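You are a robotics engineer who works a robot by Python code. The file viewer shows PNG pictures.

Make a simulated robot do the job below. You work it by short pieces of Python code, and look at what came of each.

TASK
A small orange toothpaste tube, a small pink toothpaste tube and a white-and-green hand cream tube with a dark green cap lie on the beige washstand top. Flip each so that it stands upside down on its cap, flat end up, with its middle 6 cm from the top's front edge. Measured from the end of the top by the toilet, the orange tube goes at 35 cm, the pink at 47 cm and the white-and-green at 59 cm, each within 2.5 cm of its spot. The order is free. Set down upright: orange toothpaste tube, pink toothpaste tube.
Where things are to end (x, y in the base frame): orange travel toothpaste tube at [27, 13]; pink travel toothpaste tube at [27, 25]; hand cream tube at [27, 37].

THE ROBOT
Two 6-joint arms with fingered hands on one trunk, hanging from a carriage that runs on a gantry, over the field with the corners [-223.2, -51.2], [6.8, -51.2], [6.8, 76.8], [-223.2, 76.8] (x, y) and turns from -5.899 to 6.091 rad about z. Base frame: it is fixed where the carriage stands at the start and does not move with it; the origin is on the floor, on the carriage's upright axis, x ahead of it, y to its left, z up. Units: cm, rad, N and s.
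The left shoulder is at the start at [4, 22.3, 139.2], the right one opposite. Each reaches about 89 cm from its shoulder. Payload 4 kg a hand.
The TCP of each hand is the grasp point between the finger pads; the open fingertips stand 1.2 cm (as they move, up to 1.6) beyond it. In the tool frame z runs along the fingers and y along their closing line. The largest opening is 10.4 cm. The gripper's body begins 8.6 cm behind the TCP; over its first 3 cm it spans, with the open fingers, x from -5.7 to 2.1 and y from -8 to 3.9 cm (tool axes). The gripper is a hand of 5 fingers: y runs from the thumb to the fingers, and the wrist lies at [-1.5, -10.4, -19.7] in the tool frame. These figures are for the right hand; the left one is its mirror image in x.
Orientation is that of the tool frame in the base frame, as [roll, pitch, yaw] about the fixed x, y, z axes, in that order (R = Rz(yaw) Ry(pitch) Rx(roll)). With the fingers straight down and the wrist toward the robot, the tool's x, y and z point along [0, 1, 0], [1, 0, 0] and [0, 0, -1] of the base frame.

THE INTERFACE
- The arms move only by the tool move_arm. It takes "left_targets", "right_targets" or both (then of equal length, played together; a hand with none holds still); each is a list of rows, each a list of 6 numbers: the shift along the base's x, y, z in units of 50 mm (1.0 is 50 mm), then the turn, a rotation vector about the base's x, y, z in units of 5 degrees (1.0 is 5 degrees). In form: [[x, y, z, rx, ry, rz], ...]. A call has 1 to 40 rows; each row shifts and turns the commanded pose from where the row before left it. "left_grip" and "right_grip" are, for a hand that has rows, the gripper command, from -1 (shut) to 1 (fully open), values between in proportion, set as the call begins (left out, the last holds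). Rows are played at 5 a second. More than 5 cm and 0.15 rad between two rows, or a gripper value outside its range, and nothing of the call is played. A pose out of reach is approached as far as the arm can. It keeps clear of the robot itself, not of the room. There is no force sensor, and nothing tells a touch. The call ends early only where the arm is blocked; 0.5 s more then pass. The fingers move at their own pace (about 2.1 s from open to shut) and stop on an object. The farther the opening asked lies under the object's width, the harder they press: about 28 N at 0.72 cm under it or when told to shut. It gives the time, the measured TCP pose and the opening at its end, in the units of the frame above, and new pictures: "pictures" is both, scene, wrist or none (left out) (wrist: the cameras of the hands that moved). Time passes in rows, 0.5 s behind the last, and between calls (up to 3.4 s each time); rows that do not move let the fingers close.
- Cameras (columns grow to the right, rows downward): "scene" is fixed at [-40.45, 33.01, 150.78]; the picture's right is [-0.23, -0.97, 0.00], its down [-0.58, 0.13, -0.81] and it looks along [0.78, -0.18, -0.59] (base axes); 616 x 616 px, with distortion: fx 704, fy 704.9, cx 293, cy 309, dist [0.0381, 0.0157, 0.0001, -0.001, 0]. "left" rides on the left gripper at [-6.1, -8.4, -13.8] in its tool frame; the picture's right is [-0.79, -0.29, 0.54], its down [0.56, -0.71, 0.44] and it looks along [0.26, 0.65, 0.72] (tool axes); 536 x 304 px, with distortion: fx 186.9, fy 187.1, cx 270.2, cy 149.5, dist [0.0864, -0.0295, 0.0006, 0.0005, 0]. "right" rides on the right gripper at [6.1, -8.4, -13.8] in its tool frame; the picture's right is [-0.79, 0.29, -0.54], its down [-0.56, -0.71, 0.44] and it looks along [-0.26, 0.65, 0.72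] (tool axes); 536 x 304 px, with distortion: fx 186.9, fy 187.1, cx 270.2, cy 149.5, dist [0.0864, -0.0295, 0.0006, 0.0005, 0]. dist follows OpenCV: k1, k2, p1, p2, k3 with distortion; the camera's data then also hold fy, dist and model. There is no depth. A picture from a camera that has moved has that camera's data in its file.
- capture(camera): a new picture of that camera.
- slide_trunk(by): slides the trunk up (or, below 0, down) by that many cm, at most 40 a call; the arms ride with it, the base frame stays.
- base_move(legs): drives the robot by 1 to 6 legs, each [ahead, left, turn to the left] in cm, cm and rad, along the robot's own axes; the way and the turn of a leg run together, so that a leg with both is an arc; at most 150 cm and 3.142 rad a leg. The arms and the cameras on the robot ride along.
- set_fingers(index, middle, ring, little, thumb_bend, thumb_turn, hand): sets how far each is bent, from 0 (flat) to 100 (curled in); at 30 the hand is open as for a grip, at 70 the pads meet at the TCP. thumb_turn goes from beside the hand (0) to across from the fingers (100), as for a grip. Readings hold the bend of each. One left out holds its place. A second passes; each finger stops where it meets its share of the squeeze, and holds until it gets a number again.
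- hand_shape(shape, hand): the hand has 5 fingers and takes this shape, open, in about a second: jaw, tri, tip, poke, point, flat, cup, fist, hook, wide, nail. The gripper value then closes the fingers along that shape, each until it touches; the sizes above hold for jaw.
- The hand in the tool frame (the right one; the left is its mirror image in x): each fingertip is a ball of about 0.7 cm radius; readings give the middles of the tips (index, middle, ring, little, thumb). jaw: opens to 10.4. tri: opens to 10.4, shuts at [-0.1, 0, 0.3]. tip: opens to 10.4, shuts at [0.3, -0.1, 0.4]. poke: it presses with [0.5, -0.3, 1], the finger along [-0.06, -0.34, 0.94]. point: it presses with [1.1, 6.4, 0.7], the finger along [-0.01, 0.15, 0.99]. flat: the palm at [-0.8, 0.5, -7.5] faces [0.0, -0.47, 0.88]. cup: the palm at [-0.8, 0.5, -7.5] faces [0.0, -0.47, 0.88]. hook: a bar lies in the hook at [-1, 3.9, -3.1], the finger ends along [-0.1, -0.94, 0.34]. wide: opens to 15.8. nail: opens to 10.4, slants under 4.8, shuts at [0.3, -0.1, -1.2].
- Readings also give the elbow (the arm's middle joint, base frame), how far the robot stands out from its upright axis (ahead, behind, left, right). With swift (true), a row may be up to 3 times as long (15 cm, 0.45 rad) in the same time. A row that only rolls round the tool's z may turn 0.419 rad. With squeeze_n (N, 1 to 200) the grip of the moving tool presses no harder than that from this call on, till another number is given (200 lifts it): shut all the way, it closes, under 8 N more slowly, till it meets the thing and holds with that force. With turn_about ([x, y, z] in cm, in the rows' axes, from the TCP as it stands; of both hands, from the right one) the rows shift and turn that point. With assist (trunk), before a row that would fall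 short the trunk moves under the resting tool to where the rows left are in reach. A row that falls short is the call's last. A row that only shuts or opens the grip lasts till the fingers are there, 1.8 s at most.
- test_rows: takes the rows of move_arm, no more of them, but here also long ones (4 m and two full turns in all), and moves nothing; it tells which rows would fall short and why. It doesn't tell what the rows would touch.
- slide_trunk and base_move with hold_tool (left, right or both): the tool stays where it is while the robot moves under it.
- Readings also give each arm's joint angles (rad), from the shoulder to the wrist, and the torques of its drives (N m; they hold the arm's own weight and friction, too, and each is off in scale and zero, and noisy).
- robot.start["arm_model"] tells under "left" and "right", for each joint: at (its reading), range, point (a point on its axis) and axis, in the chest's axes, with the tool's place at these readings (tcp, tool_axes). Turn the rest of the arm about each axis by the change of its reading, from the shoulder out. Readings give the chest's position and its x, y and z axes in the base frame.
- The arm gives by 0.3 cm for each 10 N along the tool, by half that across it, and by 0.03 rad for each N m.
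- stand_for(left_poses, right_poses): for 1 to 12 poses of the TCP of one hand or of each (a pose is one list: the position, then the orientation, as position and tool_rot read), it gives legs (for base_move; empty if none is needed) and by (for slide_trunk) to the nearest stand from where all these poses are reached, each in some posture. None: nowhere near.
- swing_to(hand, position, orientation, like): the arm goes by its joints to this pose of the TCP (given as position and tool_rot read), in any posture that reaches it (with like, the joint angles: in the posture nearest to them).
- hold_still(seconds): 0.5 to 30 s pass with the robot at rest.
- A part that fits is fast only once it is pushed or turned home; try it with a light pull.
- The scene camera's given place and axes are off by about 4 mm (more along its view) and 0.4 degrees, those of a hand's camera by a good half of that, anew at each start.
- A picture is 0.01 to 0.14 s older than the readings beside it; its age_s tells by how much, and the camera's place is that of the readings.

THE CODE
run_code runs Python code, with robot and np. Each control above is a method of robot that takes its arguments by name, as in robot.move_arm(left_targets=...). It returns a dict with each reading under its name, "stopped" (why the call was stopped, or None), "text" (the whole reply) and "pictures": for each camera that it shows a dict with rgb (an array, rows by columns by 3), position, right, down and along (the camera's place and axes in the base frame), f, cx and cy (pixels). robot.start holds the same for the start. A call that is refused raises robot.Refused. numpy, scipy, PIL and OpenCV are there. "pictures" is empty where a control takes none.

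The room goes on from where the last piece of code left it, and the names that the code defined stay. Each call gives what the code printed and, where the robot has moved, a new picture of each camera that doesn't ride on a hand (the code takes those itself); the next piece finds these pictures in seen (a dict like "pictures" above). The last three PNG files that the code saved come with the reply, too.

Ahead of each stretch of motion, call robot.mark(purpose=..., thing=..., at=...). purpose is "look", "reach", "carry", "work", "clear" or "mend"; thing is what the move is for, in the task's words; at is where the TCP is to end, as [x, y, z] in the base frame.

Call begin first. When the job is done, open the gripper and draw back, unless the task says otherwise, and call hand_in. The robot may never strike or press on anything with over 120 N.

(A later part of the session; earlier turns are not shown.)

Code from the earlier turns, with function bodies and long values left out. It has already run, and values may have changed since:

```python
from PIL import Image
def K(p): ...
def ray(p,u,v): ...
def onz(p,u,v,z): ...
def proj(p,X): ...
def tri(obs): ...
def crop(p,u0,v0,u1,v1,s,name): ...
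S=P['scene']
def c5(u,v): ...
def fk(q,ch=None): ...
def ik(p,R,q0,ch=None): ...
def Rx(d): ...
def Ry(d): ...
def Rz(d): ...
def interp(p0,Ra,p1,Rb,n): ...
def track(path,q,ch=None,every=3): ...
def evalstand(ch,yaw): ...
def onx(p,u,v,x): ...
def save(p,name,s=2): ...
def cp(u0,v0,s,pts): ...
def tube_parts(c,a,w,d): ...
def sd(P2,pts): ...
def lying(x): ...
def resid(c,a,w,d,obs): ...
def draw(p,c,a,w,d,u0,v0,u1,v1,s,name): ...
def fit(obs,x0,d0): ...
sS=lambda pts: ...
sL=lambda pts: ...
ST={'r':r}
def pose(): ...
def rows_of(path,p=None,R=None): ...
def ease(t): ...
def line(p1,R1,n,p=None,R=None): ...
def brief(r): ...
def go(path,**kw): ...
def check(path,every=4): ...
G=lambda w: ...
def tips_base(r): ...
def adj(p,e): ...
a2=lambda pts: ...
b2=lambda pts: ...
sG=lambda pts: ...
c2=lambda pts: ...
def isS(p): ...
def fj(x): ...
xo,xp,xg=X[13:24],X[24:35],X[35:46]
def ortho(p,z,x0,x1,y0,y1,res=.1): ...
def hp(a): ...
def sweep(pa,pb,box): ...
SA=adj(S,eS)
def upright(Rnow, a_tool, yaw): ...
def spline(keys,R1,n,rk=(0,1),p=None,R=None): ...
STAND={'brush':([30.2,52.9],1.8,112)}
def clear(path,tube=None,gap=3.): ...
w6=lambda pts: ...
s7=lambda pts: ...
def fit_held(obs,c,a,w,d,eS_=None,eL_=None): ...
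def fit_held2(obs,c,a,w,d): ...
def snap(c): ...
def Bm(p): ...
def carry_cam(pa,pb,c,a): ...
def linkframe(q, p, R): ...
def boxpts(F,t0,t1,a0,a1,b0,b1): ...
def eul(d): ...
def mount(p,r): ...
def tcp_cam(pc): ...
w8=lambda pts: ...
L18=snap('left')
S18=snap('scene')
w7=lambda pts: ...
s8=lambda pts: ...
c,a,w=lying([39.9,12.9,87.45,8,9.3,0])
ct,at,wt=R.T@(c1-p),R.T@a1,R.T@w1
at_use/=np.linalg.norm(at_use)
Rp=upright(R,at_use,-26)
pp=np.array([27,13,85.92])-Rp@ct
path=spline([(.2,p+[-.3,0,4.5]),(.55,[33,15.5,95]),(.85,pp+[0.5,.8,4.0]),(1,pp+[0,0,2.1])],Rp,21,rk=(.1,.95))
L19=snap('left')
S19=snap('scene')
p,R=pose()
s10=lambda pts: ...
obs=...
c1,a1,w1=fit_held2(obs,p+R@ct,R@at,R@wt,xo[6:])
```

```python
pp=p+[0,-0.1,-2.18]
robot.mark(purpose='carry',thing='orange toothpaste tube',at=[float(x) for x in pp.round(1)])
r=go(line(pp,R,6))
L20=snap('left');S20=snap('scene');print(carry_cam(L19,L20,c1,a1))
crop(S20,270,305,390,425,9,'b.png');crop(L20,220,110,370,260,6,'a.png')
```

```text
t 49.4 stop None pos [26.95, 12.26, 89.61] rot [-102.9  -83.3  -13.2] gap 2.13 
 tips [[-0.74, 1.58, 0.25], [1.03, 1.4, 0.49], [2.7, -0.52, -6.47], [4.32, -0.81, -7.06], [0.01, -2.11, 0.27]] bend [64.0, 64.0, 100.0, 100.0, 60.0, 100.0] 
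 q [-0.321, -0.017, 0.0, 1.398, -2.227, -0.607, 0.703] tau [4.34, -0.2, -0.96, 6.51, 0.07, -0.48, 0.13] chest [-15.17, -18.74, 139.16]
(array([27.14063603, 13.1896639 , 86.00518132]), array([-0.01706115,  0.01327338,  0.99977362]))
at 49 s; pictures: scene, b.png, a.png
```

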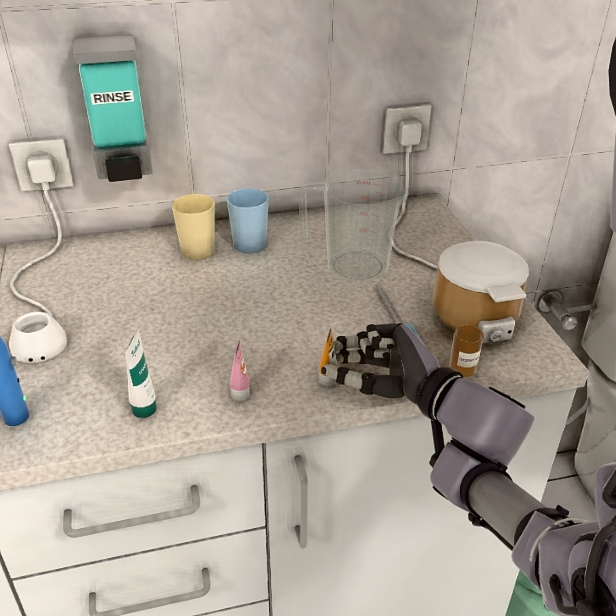

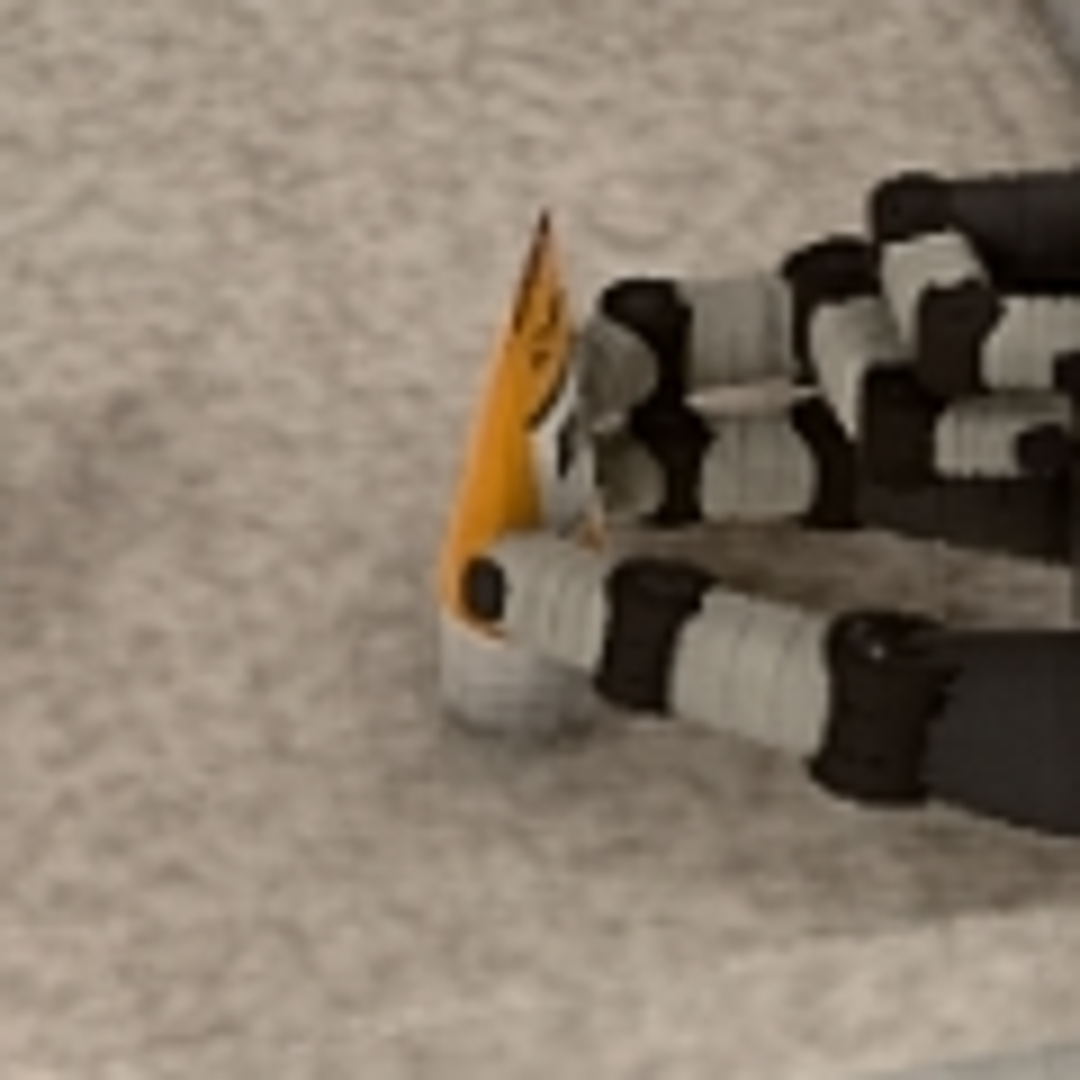

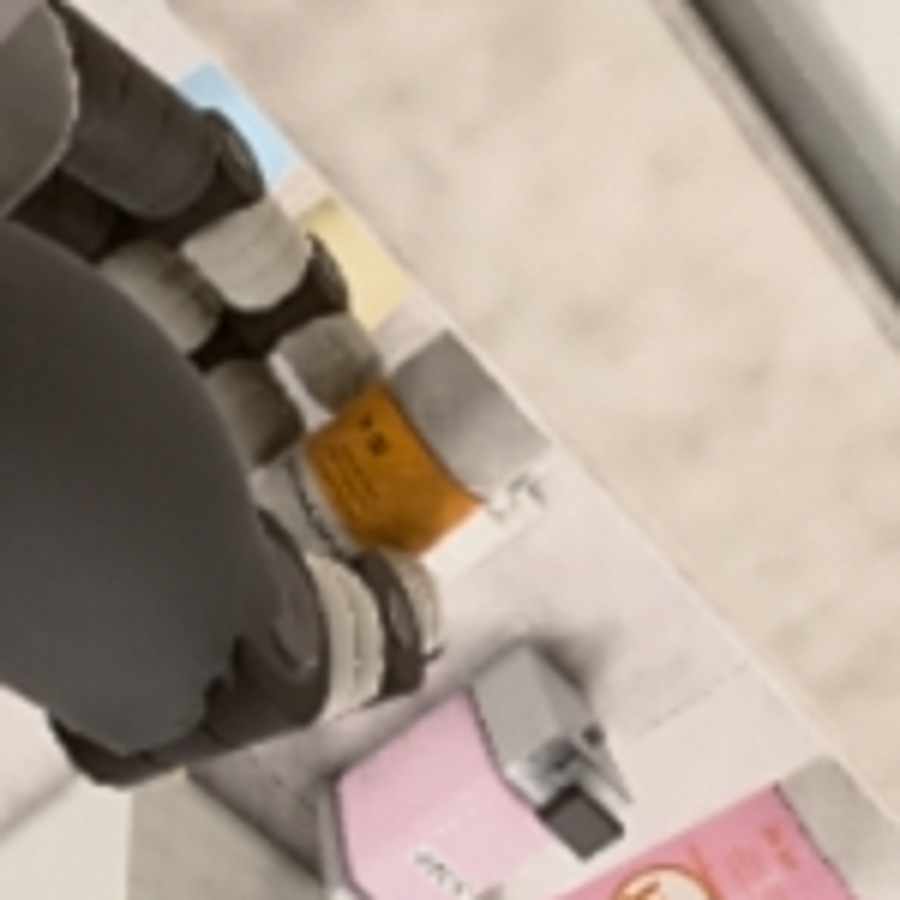

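```python
w6b=lambda pts:cp(220,110,6,pts)
for x in [20.9,21.1,21.3]: print(x,[onx(L20,*uv,x)[2].round(2) for uv in w6b([(165,0),(410,280),(550,440),(810,752)])])
c2_,a2_=carry_cam(L19,L20,c1,a1);print(c2_, tube_parts(c2_,a2_,w1,xo[6:])['end'][:,2].min())
```

```text
20.9 [np.float64(85.83), np.float64(85.86), np.float64(85.88), np.float64(86.05)]
21.1 [np.float64(85.85), np.float64(85.88), np.float64(85.91), np.float64(86.08)]
21.3 [np.float64(85.88), np.float64(85.91), np.float64(85.94), np.float64(86.11)]
[27.14063603 13.1896639  86.00518132] 85.97789812446766
at 49 s; pictures: none, as the robot has not moved
```

```python
robot.mark(purpose='clear',thing='orange toothpaste tube',at=ST['r']['left_position'])
r=robot.move_arm(left_targets=[[0,0,0,0,0,0]],left_grip=G(5.4));ST['r']=r;brief(r)
L21=snap('left');S21=snap('scene');crop(S21,270,305,390,425,9,'b.png');crop(L21,220,110,370,260,6,'a.png')
p,R=pose();back=-R[:,2]*[1,1,0]
STAND['orange']=([27.1,13.1],1.7,94)
path=spline([(.45,p+back*4.5+[0,0,1.2]),(1,p+back*5+[-7,0,9])],Rz(-10)@R,11,rk=(.4,1))
clear(path,gap=5.4);print(path[-1][0])
```

```text
t 50.9 stop None pos [26.95, 12.27, 89.61] rot [-102.9  -83.3  -13.2] gap 5.3 
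 tips [[-0.93, 3.37, 0.43], [1.06, 3.35, 0.51], [2.64, -0.74, -5.65], [4.25, -1.0, -6.3], [-0.05, -3.55, 0.19]] bend [50.0, 49.0, 95.0, 97.0, 50.0, 100.0] 
 q [-0.321, -0.017, 0.0, 1.398, -2.225, -0.607, 0.703] tau [3.88, -0.19, -0.9, 6.51, -0.05, -0.58, 0.19] chest [-15.18, -18.74, 139.16]
{'top/h0': (5.4, 'h0', 0), 'brush': (37.2, 'tip', 0), 'green': (20.6, 'tip', 0), 'pink': (9.3, 'tip', 0), 'scent': (2.2, 'h4', 4), 'orange': (0.9, 'tip', 0), 'top/h1': (8.5, 'h1', 0), 'top': (1.1, 'h5', 0), 'top/arm': (9.9, 'arm', 0), 'top/tip': (1.8, 'tip', 0)} 
margin 0.28 maxdq [0.07 0.03 0.1  0.02 0.05 0.02] maxrow cm 2.4 rad 0.033 qend [-0.72 -0.05  1.93 -2.37 -0.38  0.74]
every row is in reach
[17.75930744  7.77737851 98.61      ]
at 51 s; pictures: scene, b.png, a.png
```

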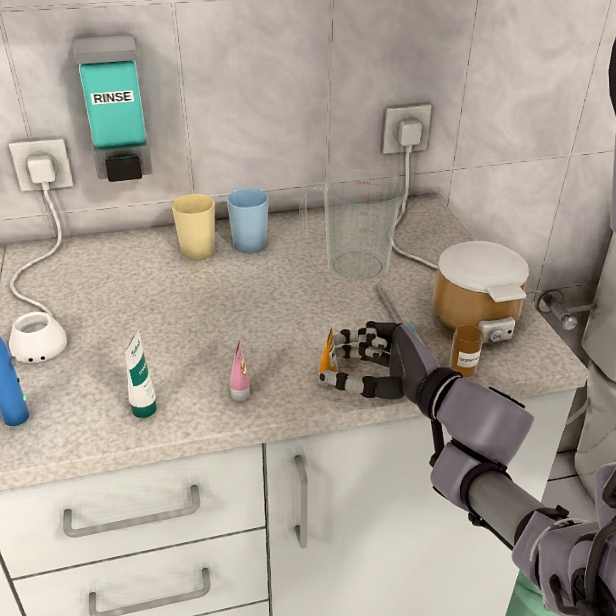

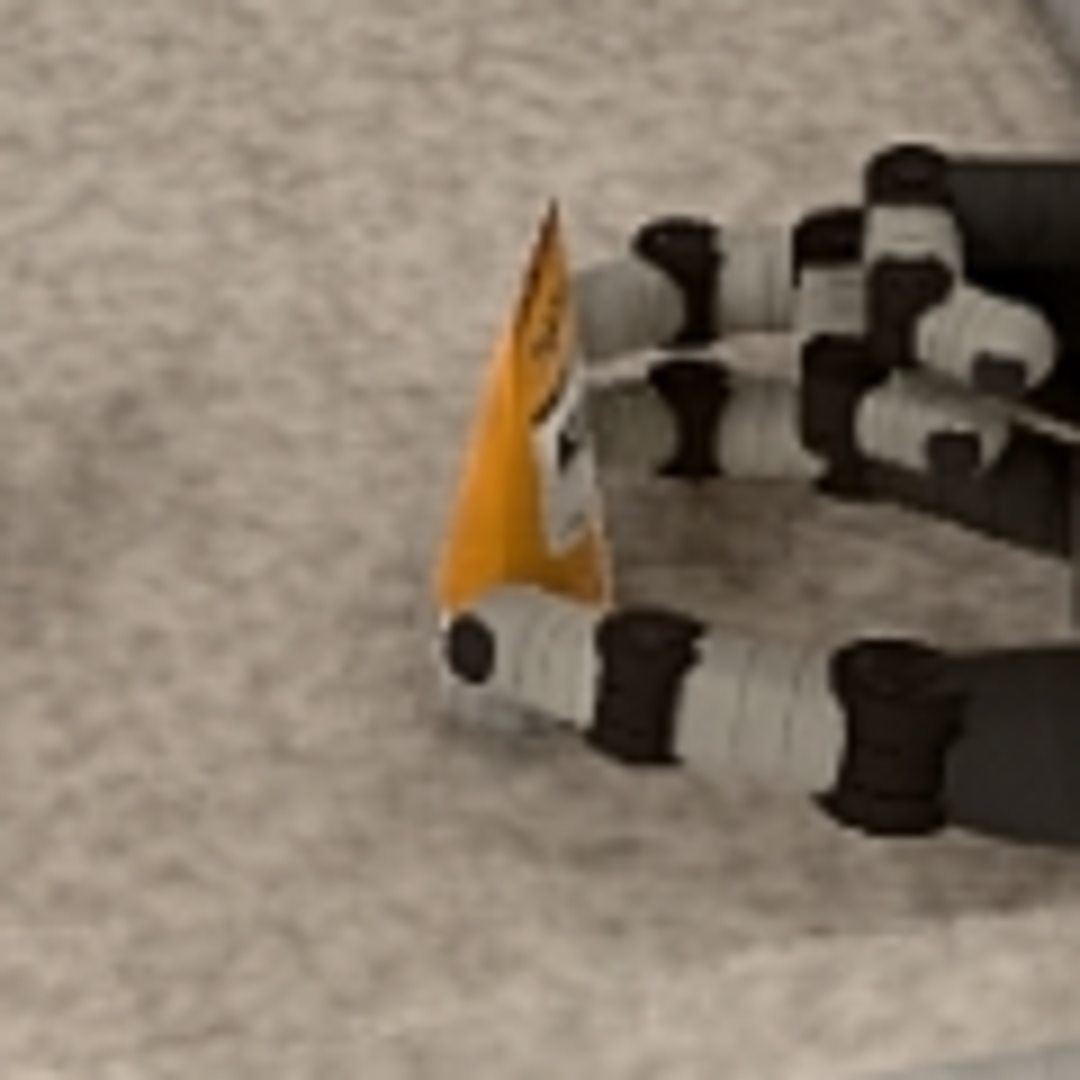

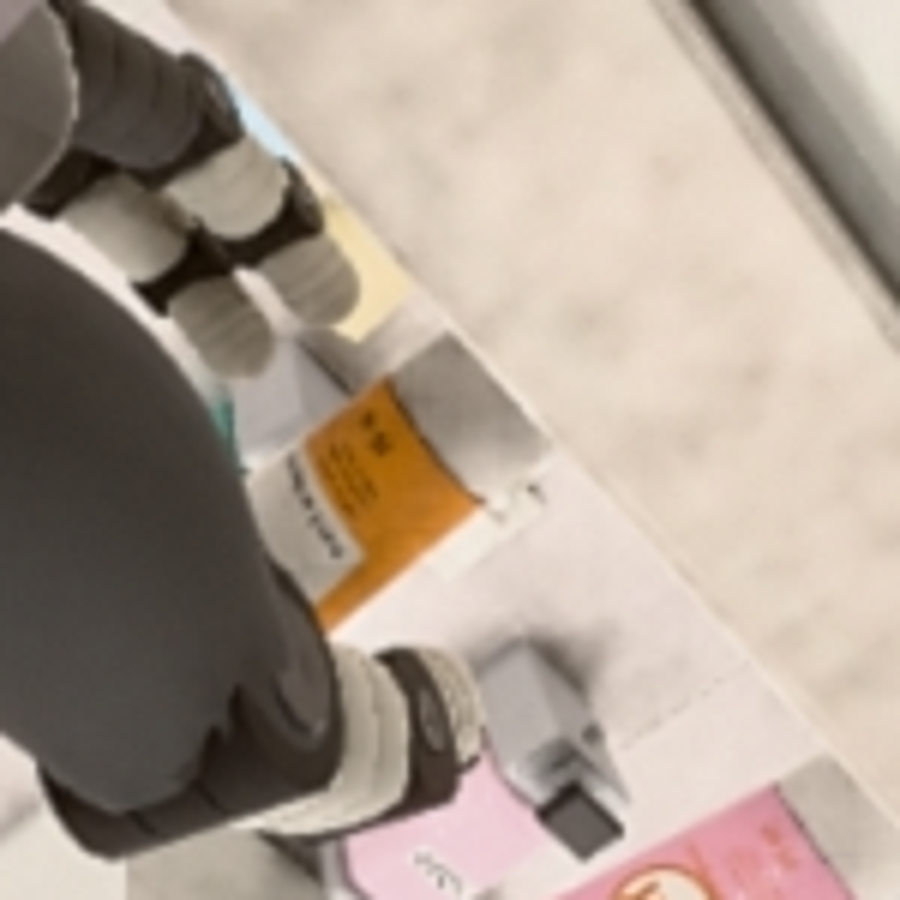

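```python
th=onz(SA,424,366,87);print('thermometer end',th)
STAND['thermo']=(list(th[:2]+[1,0]),2.2,88)
path=spline([(.42,p+back*3.4+[0,0,2.6]),(1,p+back*4+[-8,0.5,10])],Rz(-8)@R,11,rk=(.4,1))
clear(path,gap=5.4)
robot.mark(purpose='clear',thing='orange toothpaste tube',at=[float(x) for x in path[-1][0].round(1)])
r=go(path,left_grip=G(7))
S22=snap('scene');L22=snap('left');crop(S22,100,300,380,440,5,'a.png');save(L22,'l.png',3)
```

```text
thermometer end [26.32473164 -0.28917461 87.        ]
{'top/h0': (5.4, 'h0', 0), 'brush': (37.2, 'tip', 0), 'green': (20.6, 'tip', 0), 'pink': (9.3, 'tip', 0), 'scent': (3.1, 'h4', 4), 'orange': (0.8, 'tip', 0), 'thermo': (0.5, 'h4', 1), 'top/h1': (8.6, 'h1', 0), 'top': (1.2, 'h5', 0), 'top/arm': (10.0, 'arm', 0), 'top/tip': (1.9, 'tip', 0)} 
margin 0.29 maxdq [0.07 0.03 0.09 0.01 0.04 0.02] maxrow cm 2.4 rad 0.026 qend [-0.73 -0.05  1.96 -2.27 -0.4   0.66]
every row is in reach
t 53.6 stop None pos [17.25, 9.04, 99.75] rot [-103.2  -83.2  -20.9] gap 6.6 
 tips [[-0.91, 4.06, 0.4], [1.06, 4.21, 0.4], [2.64, -0.74, -5.65], [4.25, -1.0, -6.3], [0.14, -4.4, 0.32]] bend [44.0, 43.0, 95.0, 96.0, 46.0, 100.0] 
 q [-0.74, -0.044, 0.0, 1.958, -2.267, -0.405, 0.656] tau [-2.21, -0.18, -0.86, 7.07, 0.17, -0.6, 0.17] chest [-15.17, -18.74, 139.16]
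at 54 s; pictures: scene, a.png, l.png
```

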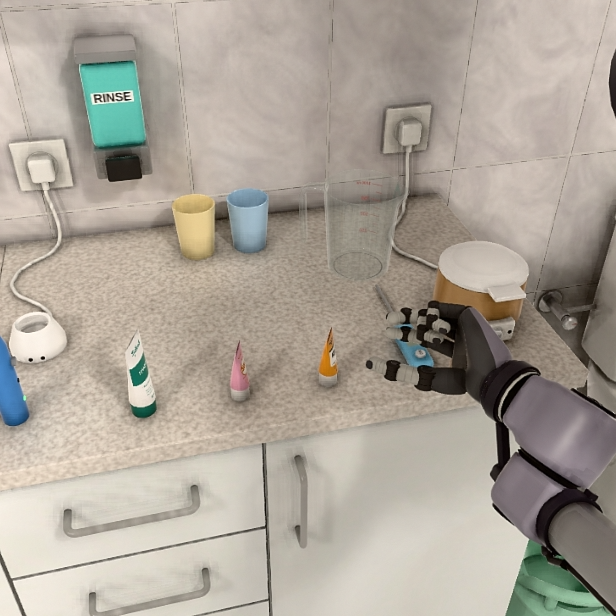

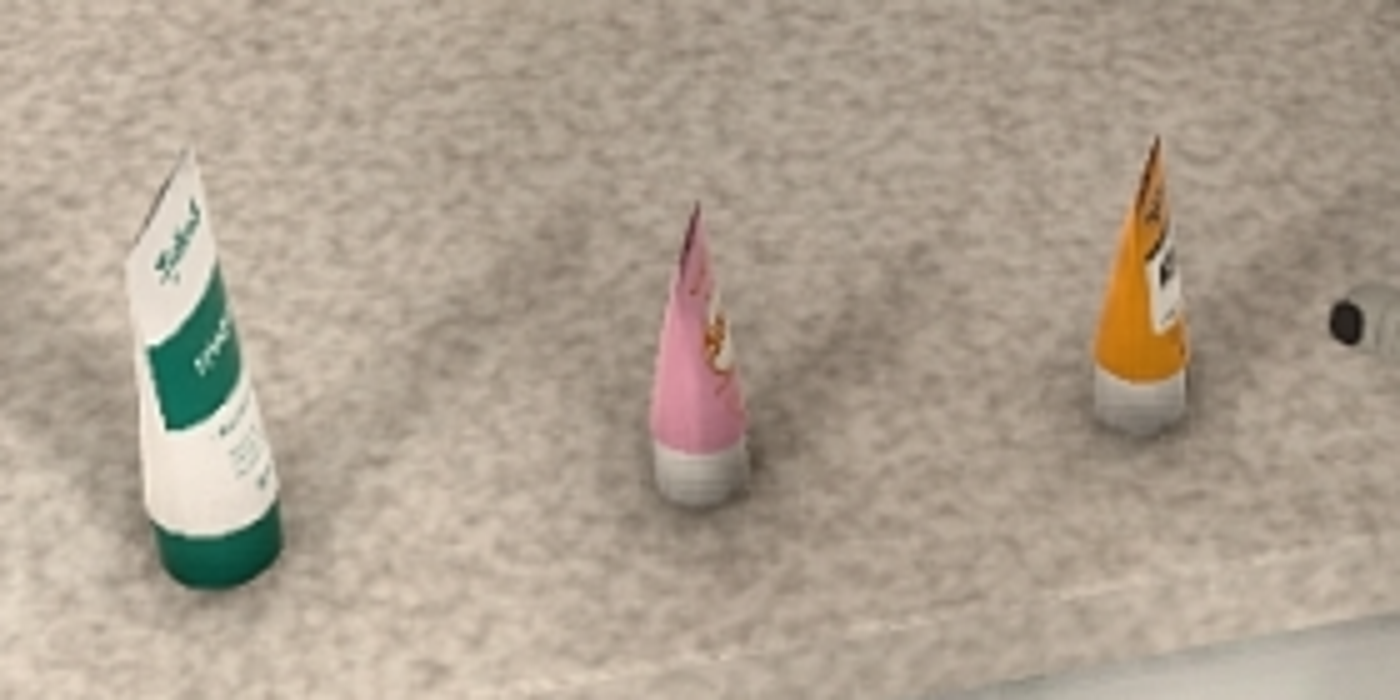

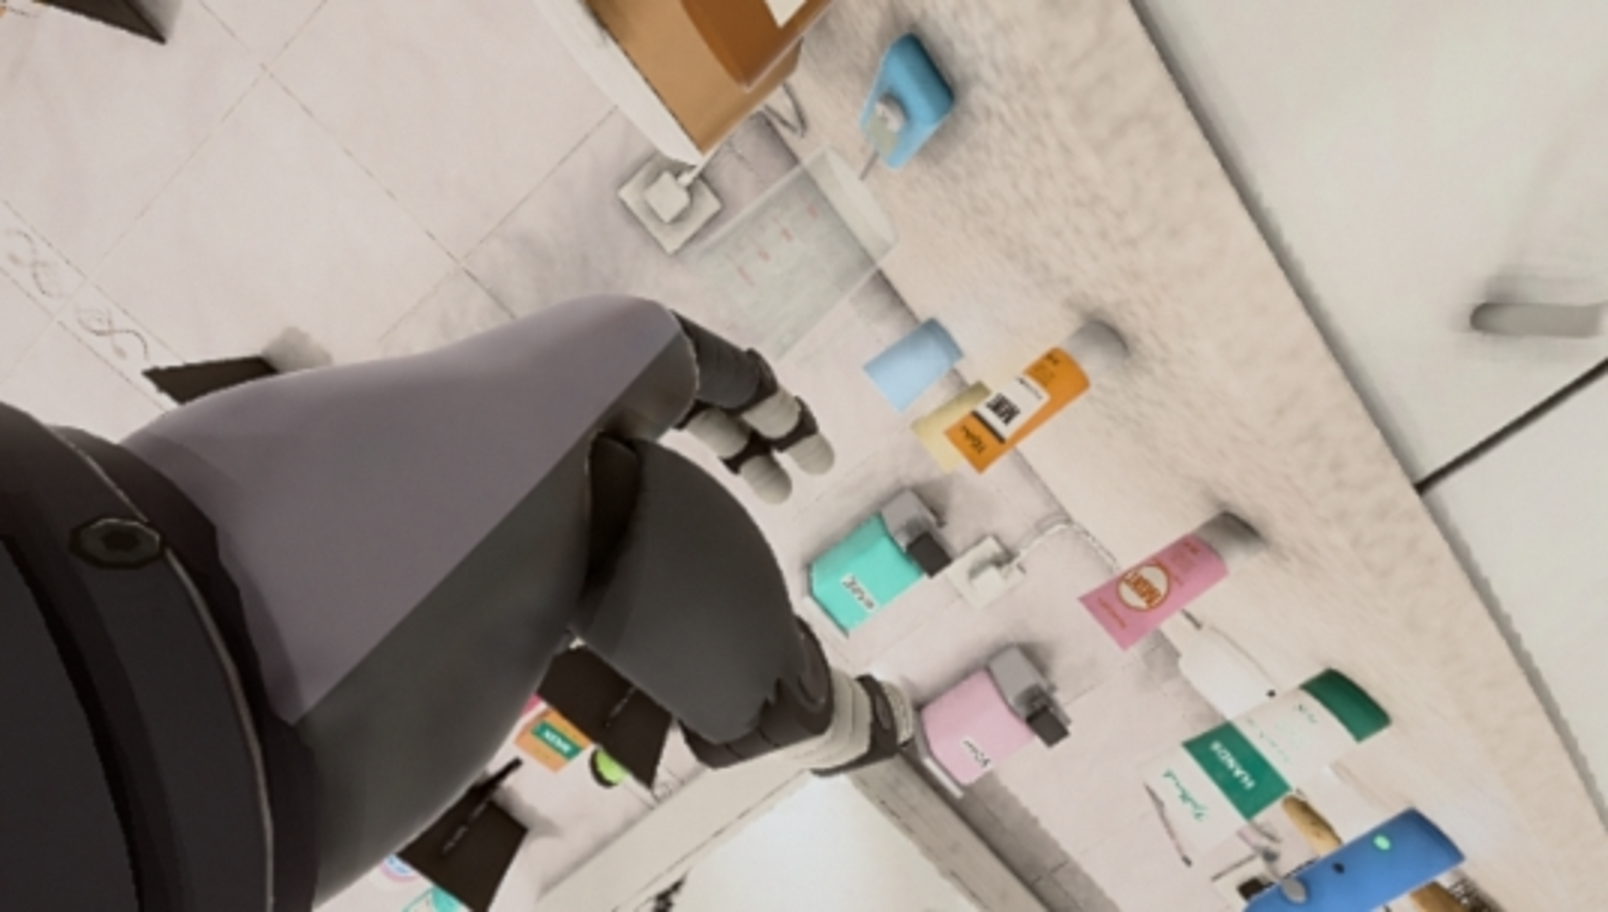

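```python
corner=onz(SA,588.8,371,86.3);print('corner',corner.round(1))
for n,uv,rr in [('green',(217,589),1.54),('pink',(701,507),1.19),('orange',(1141,436),1.2)]:
    f=onz(SA,*cp(100,300,5,[uv])[0],86.3);d=f[:2]-SA['position'][:2];cc=f[:2]+rr*d/np.linalg.norm(d)
    print(n,cc.round(1),'from front',(cc[0]-21).round(1),'from end',(cc[1]-corner[1]).round(1))
Image.fromarray(np.hstack([S['rgb'][160:450],S22['rgb'][160:450]])).resize((1848,435)).save('a.png')
ims=[np.array(Image.fromarray(s_['rgb'][270:390,360:540]).resize((720,480),Image.BICUBIC)) for s_ in (S,S21,S22)]
Image.fromarray(np.hstack(ims)).save('b.png')
```

```text
corner [ 21.1 -21.8  86.3]
green [27.5 37.4] from front 6.5 from end 59.2
pink [27.3 24.8] from front 6.3 from end 46.7
orange [27.2 12.9] from front 6.2 from end 34.7
at 54 s; pictures: a.png
```

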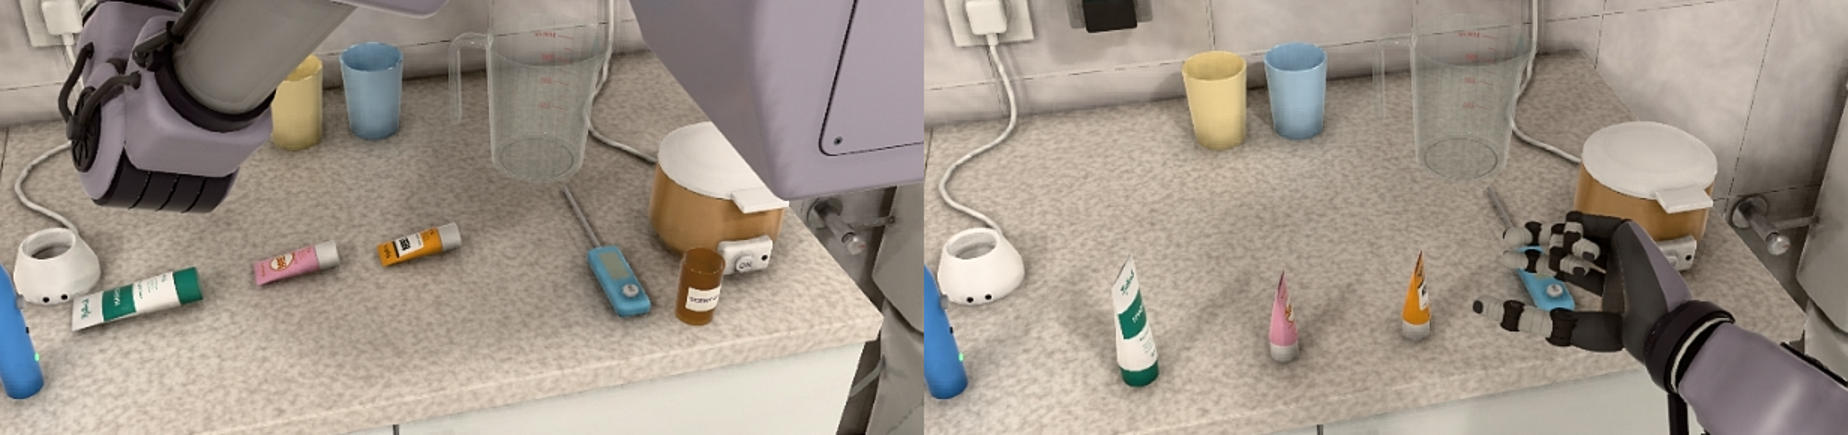

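Request:
hand_in()

```text
Handed in.
```

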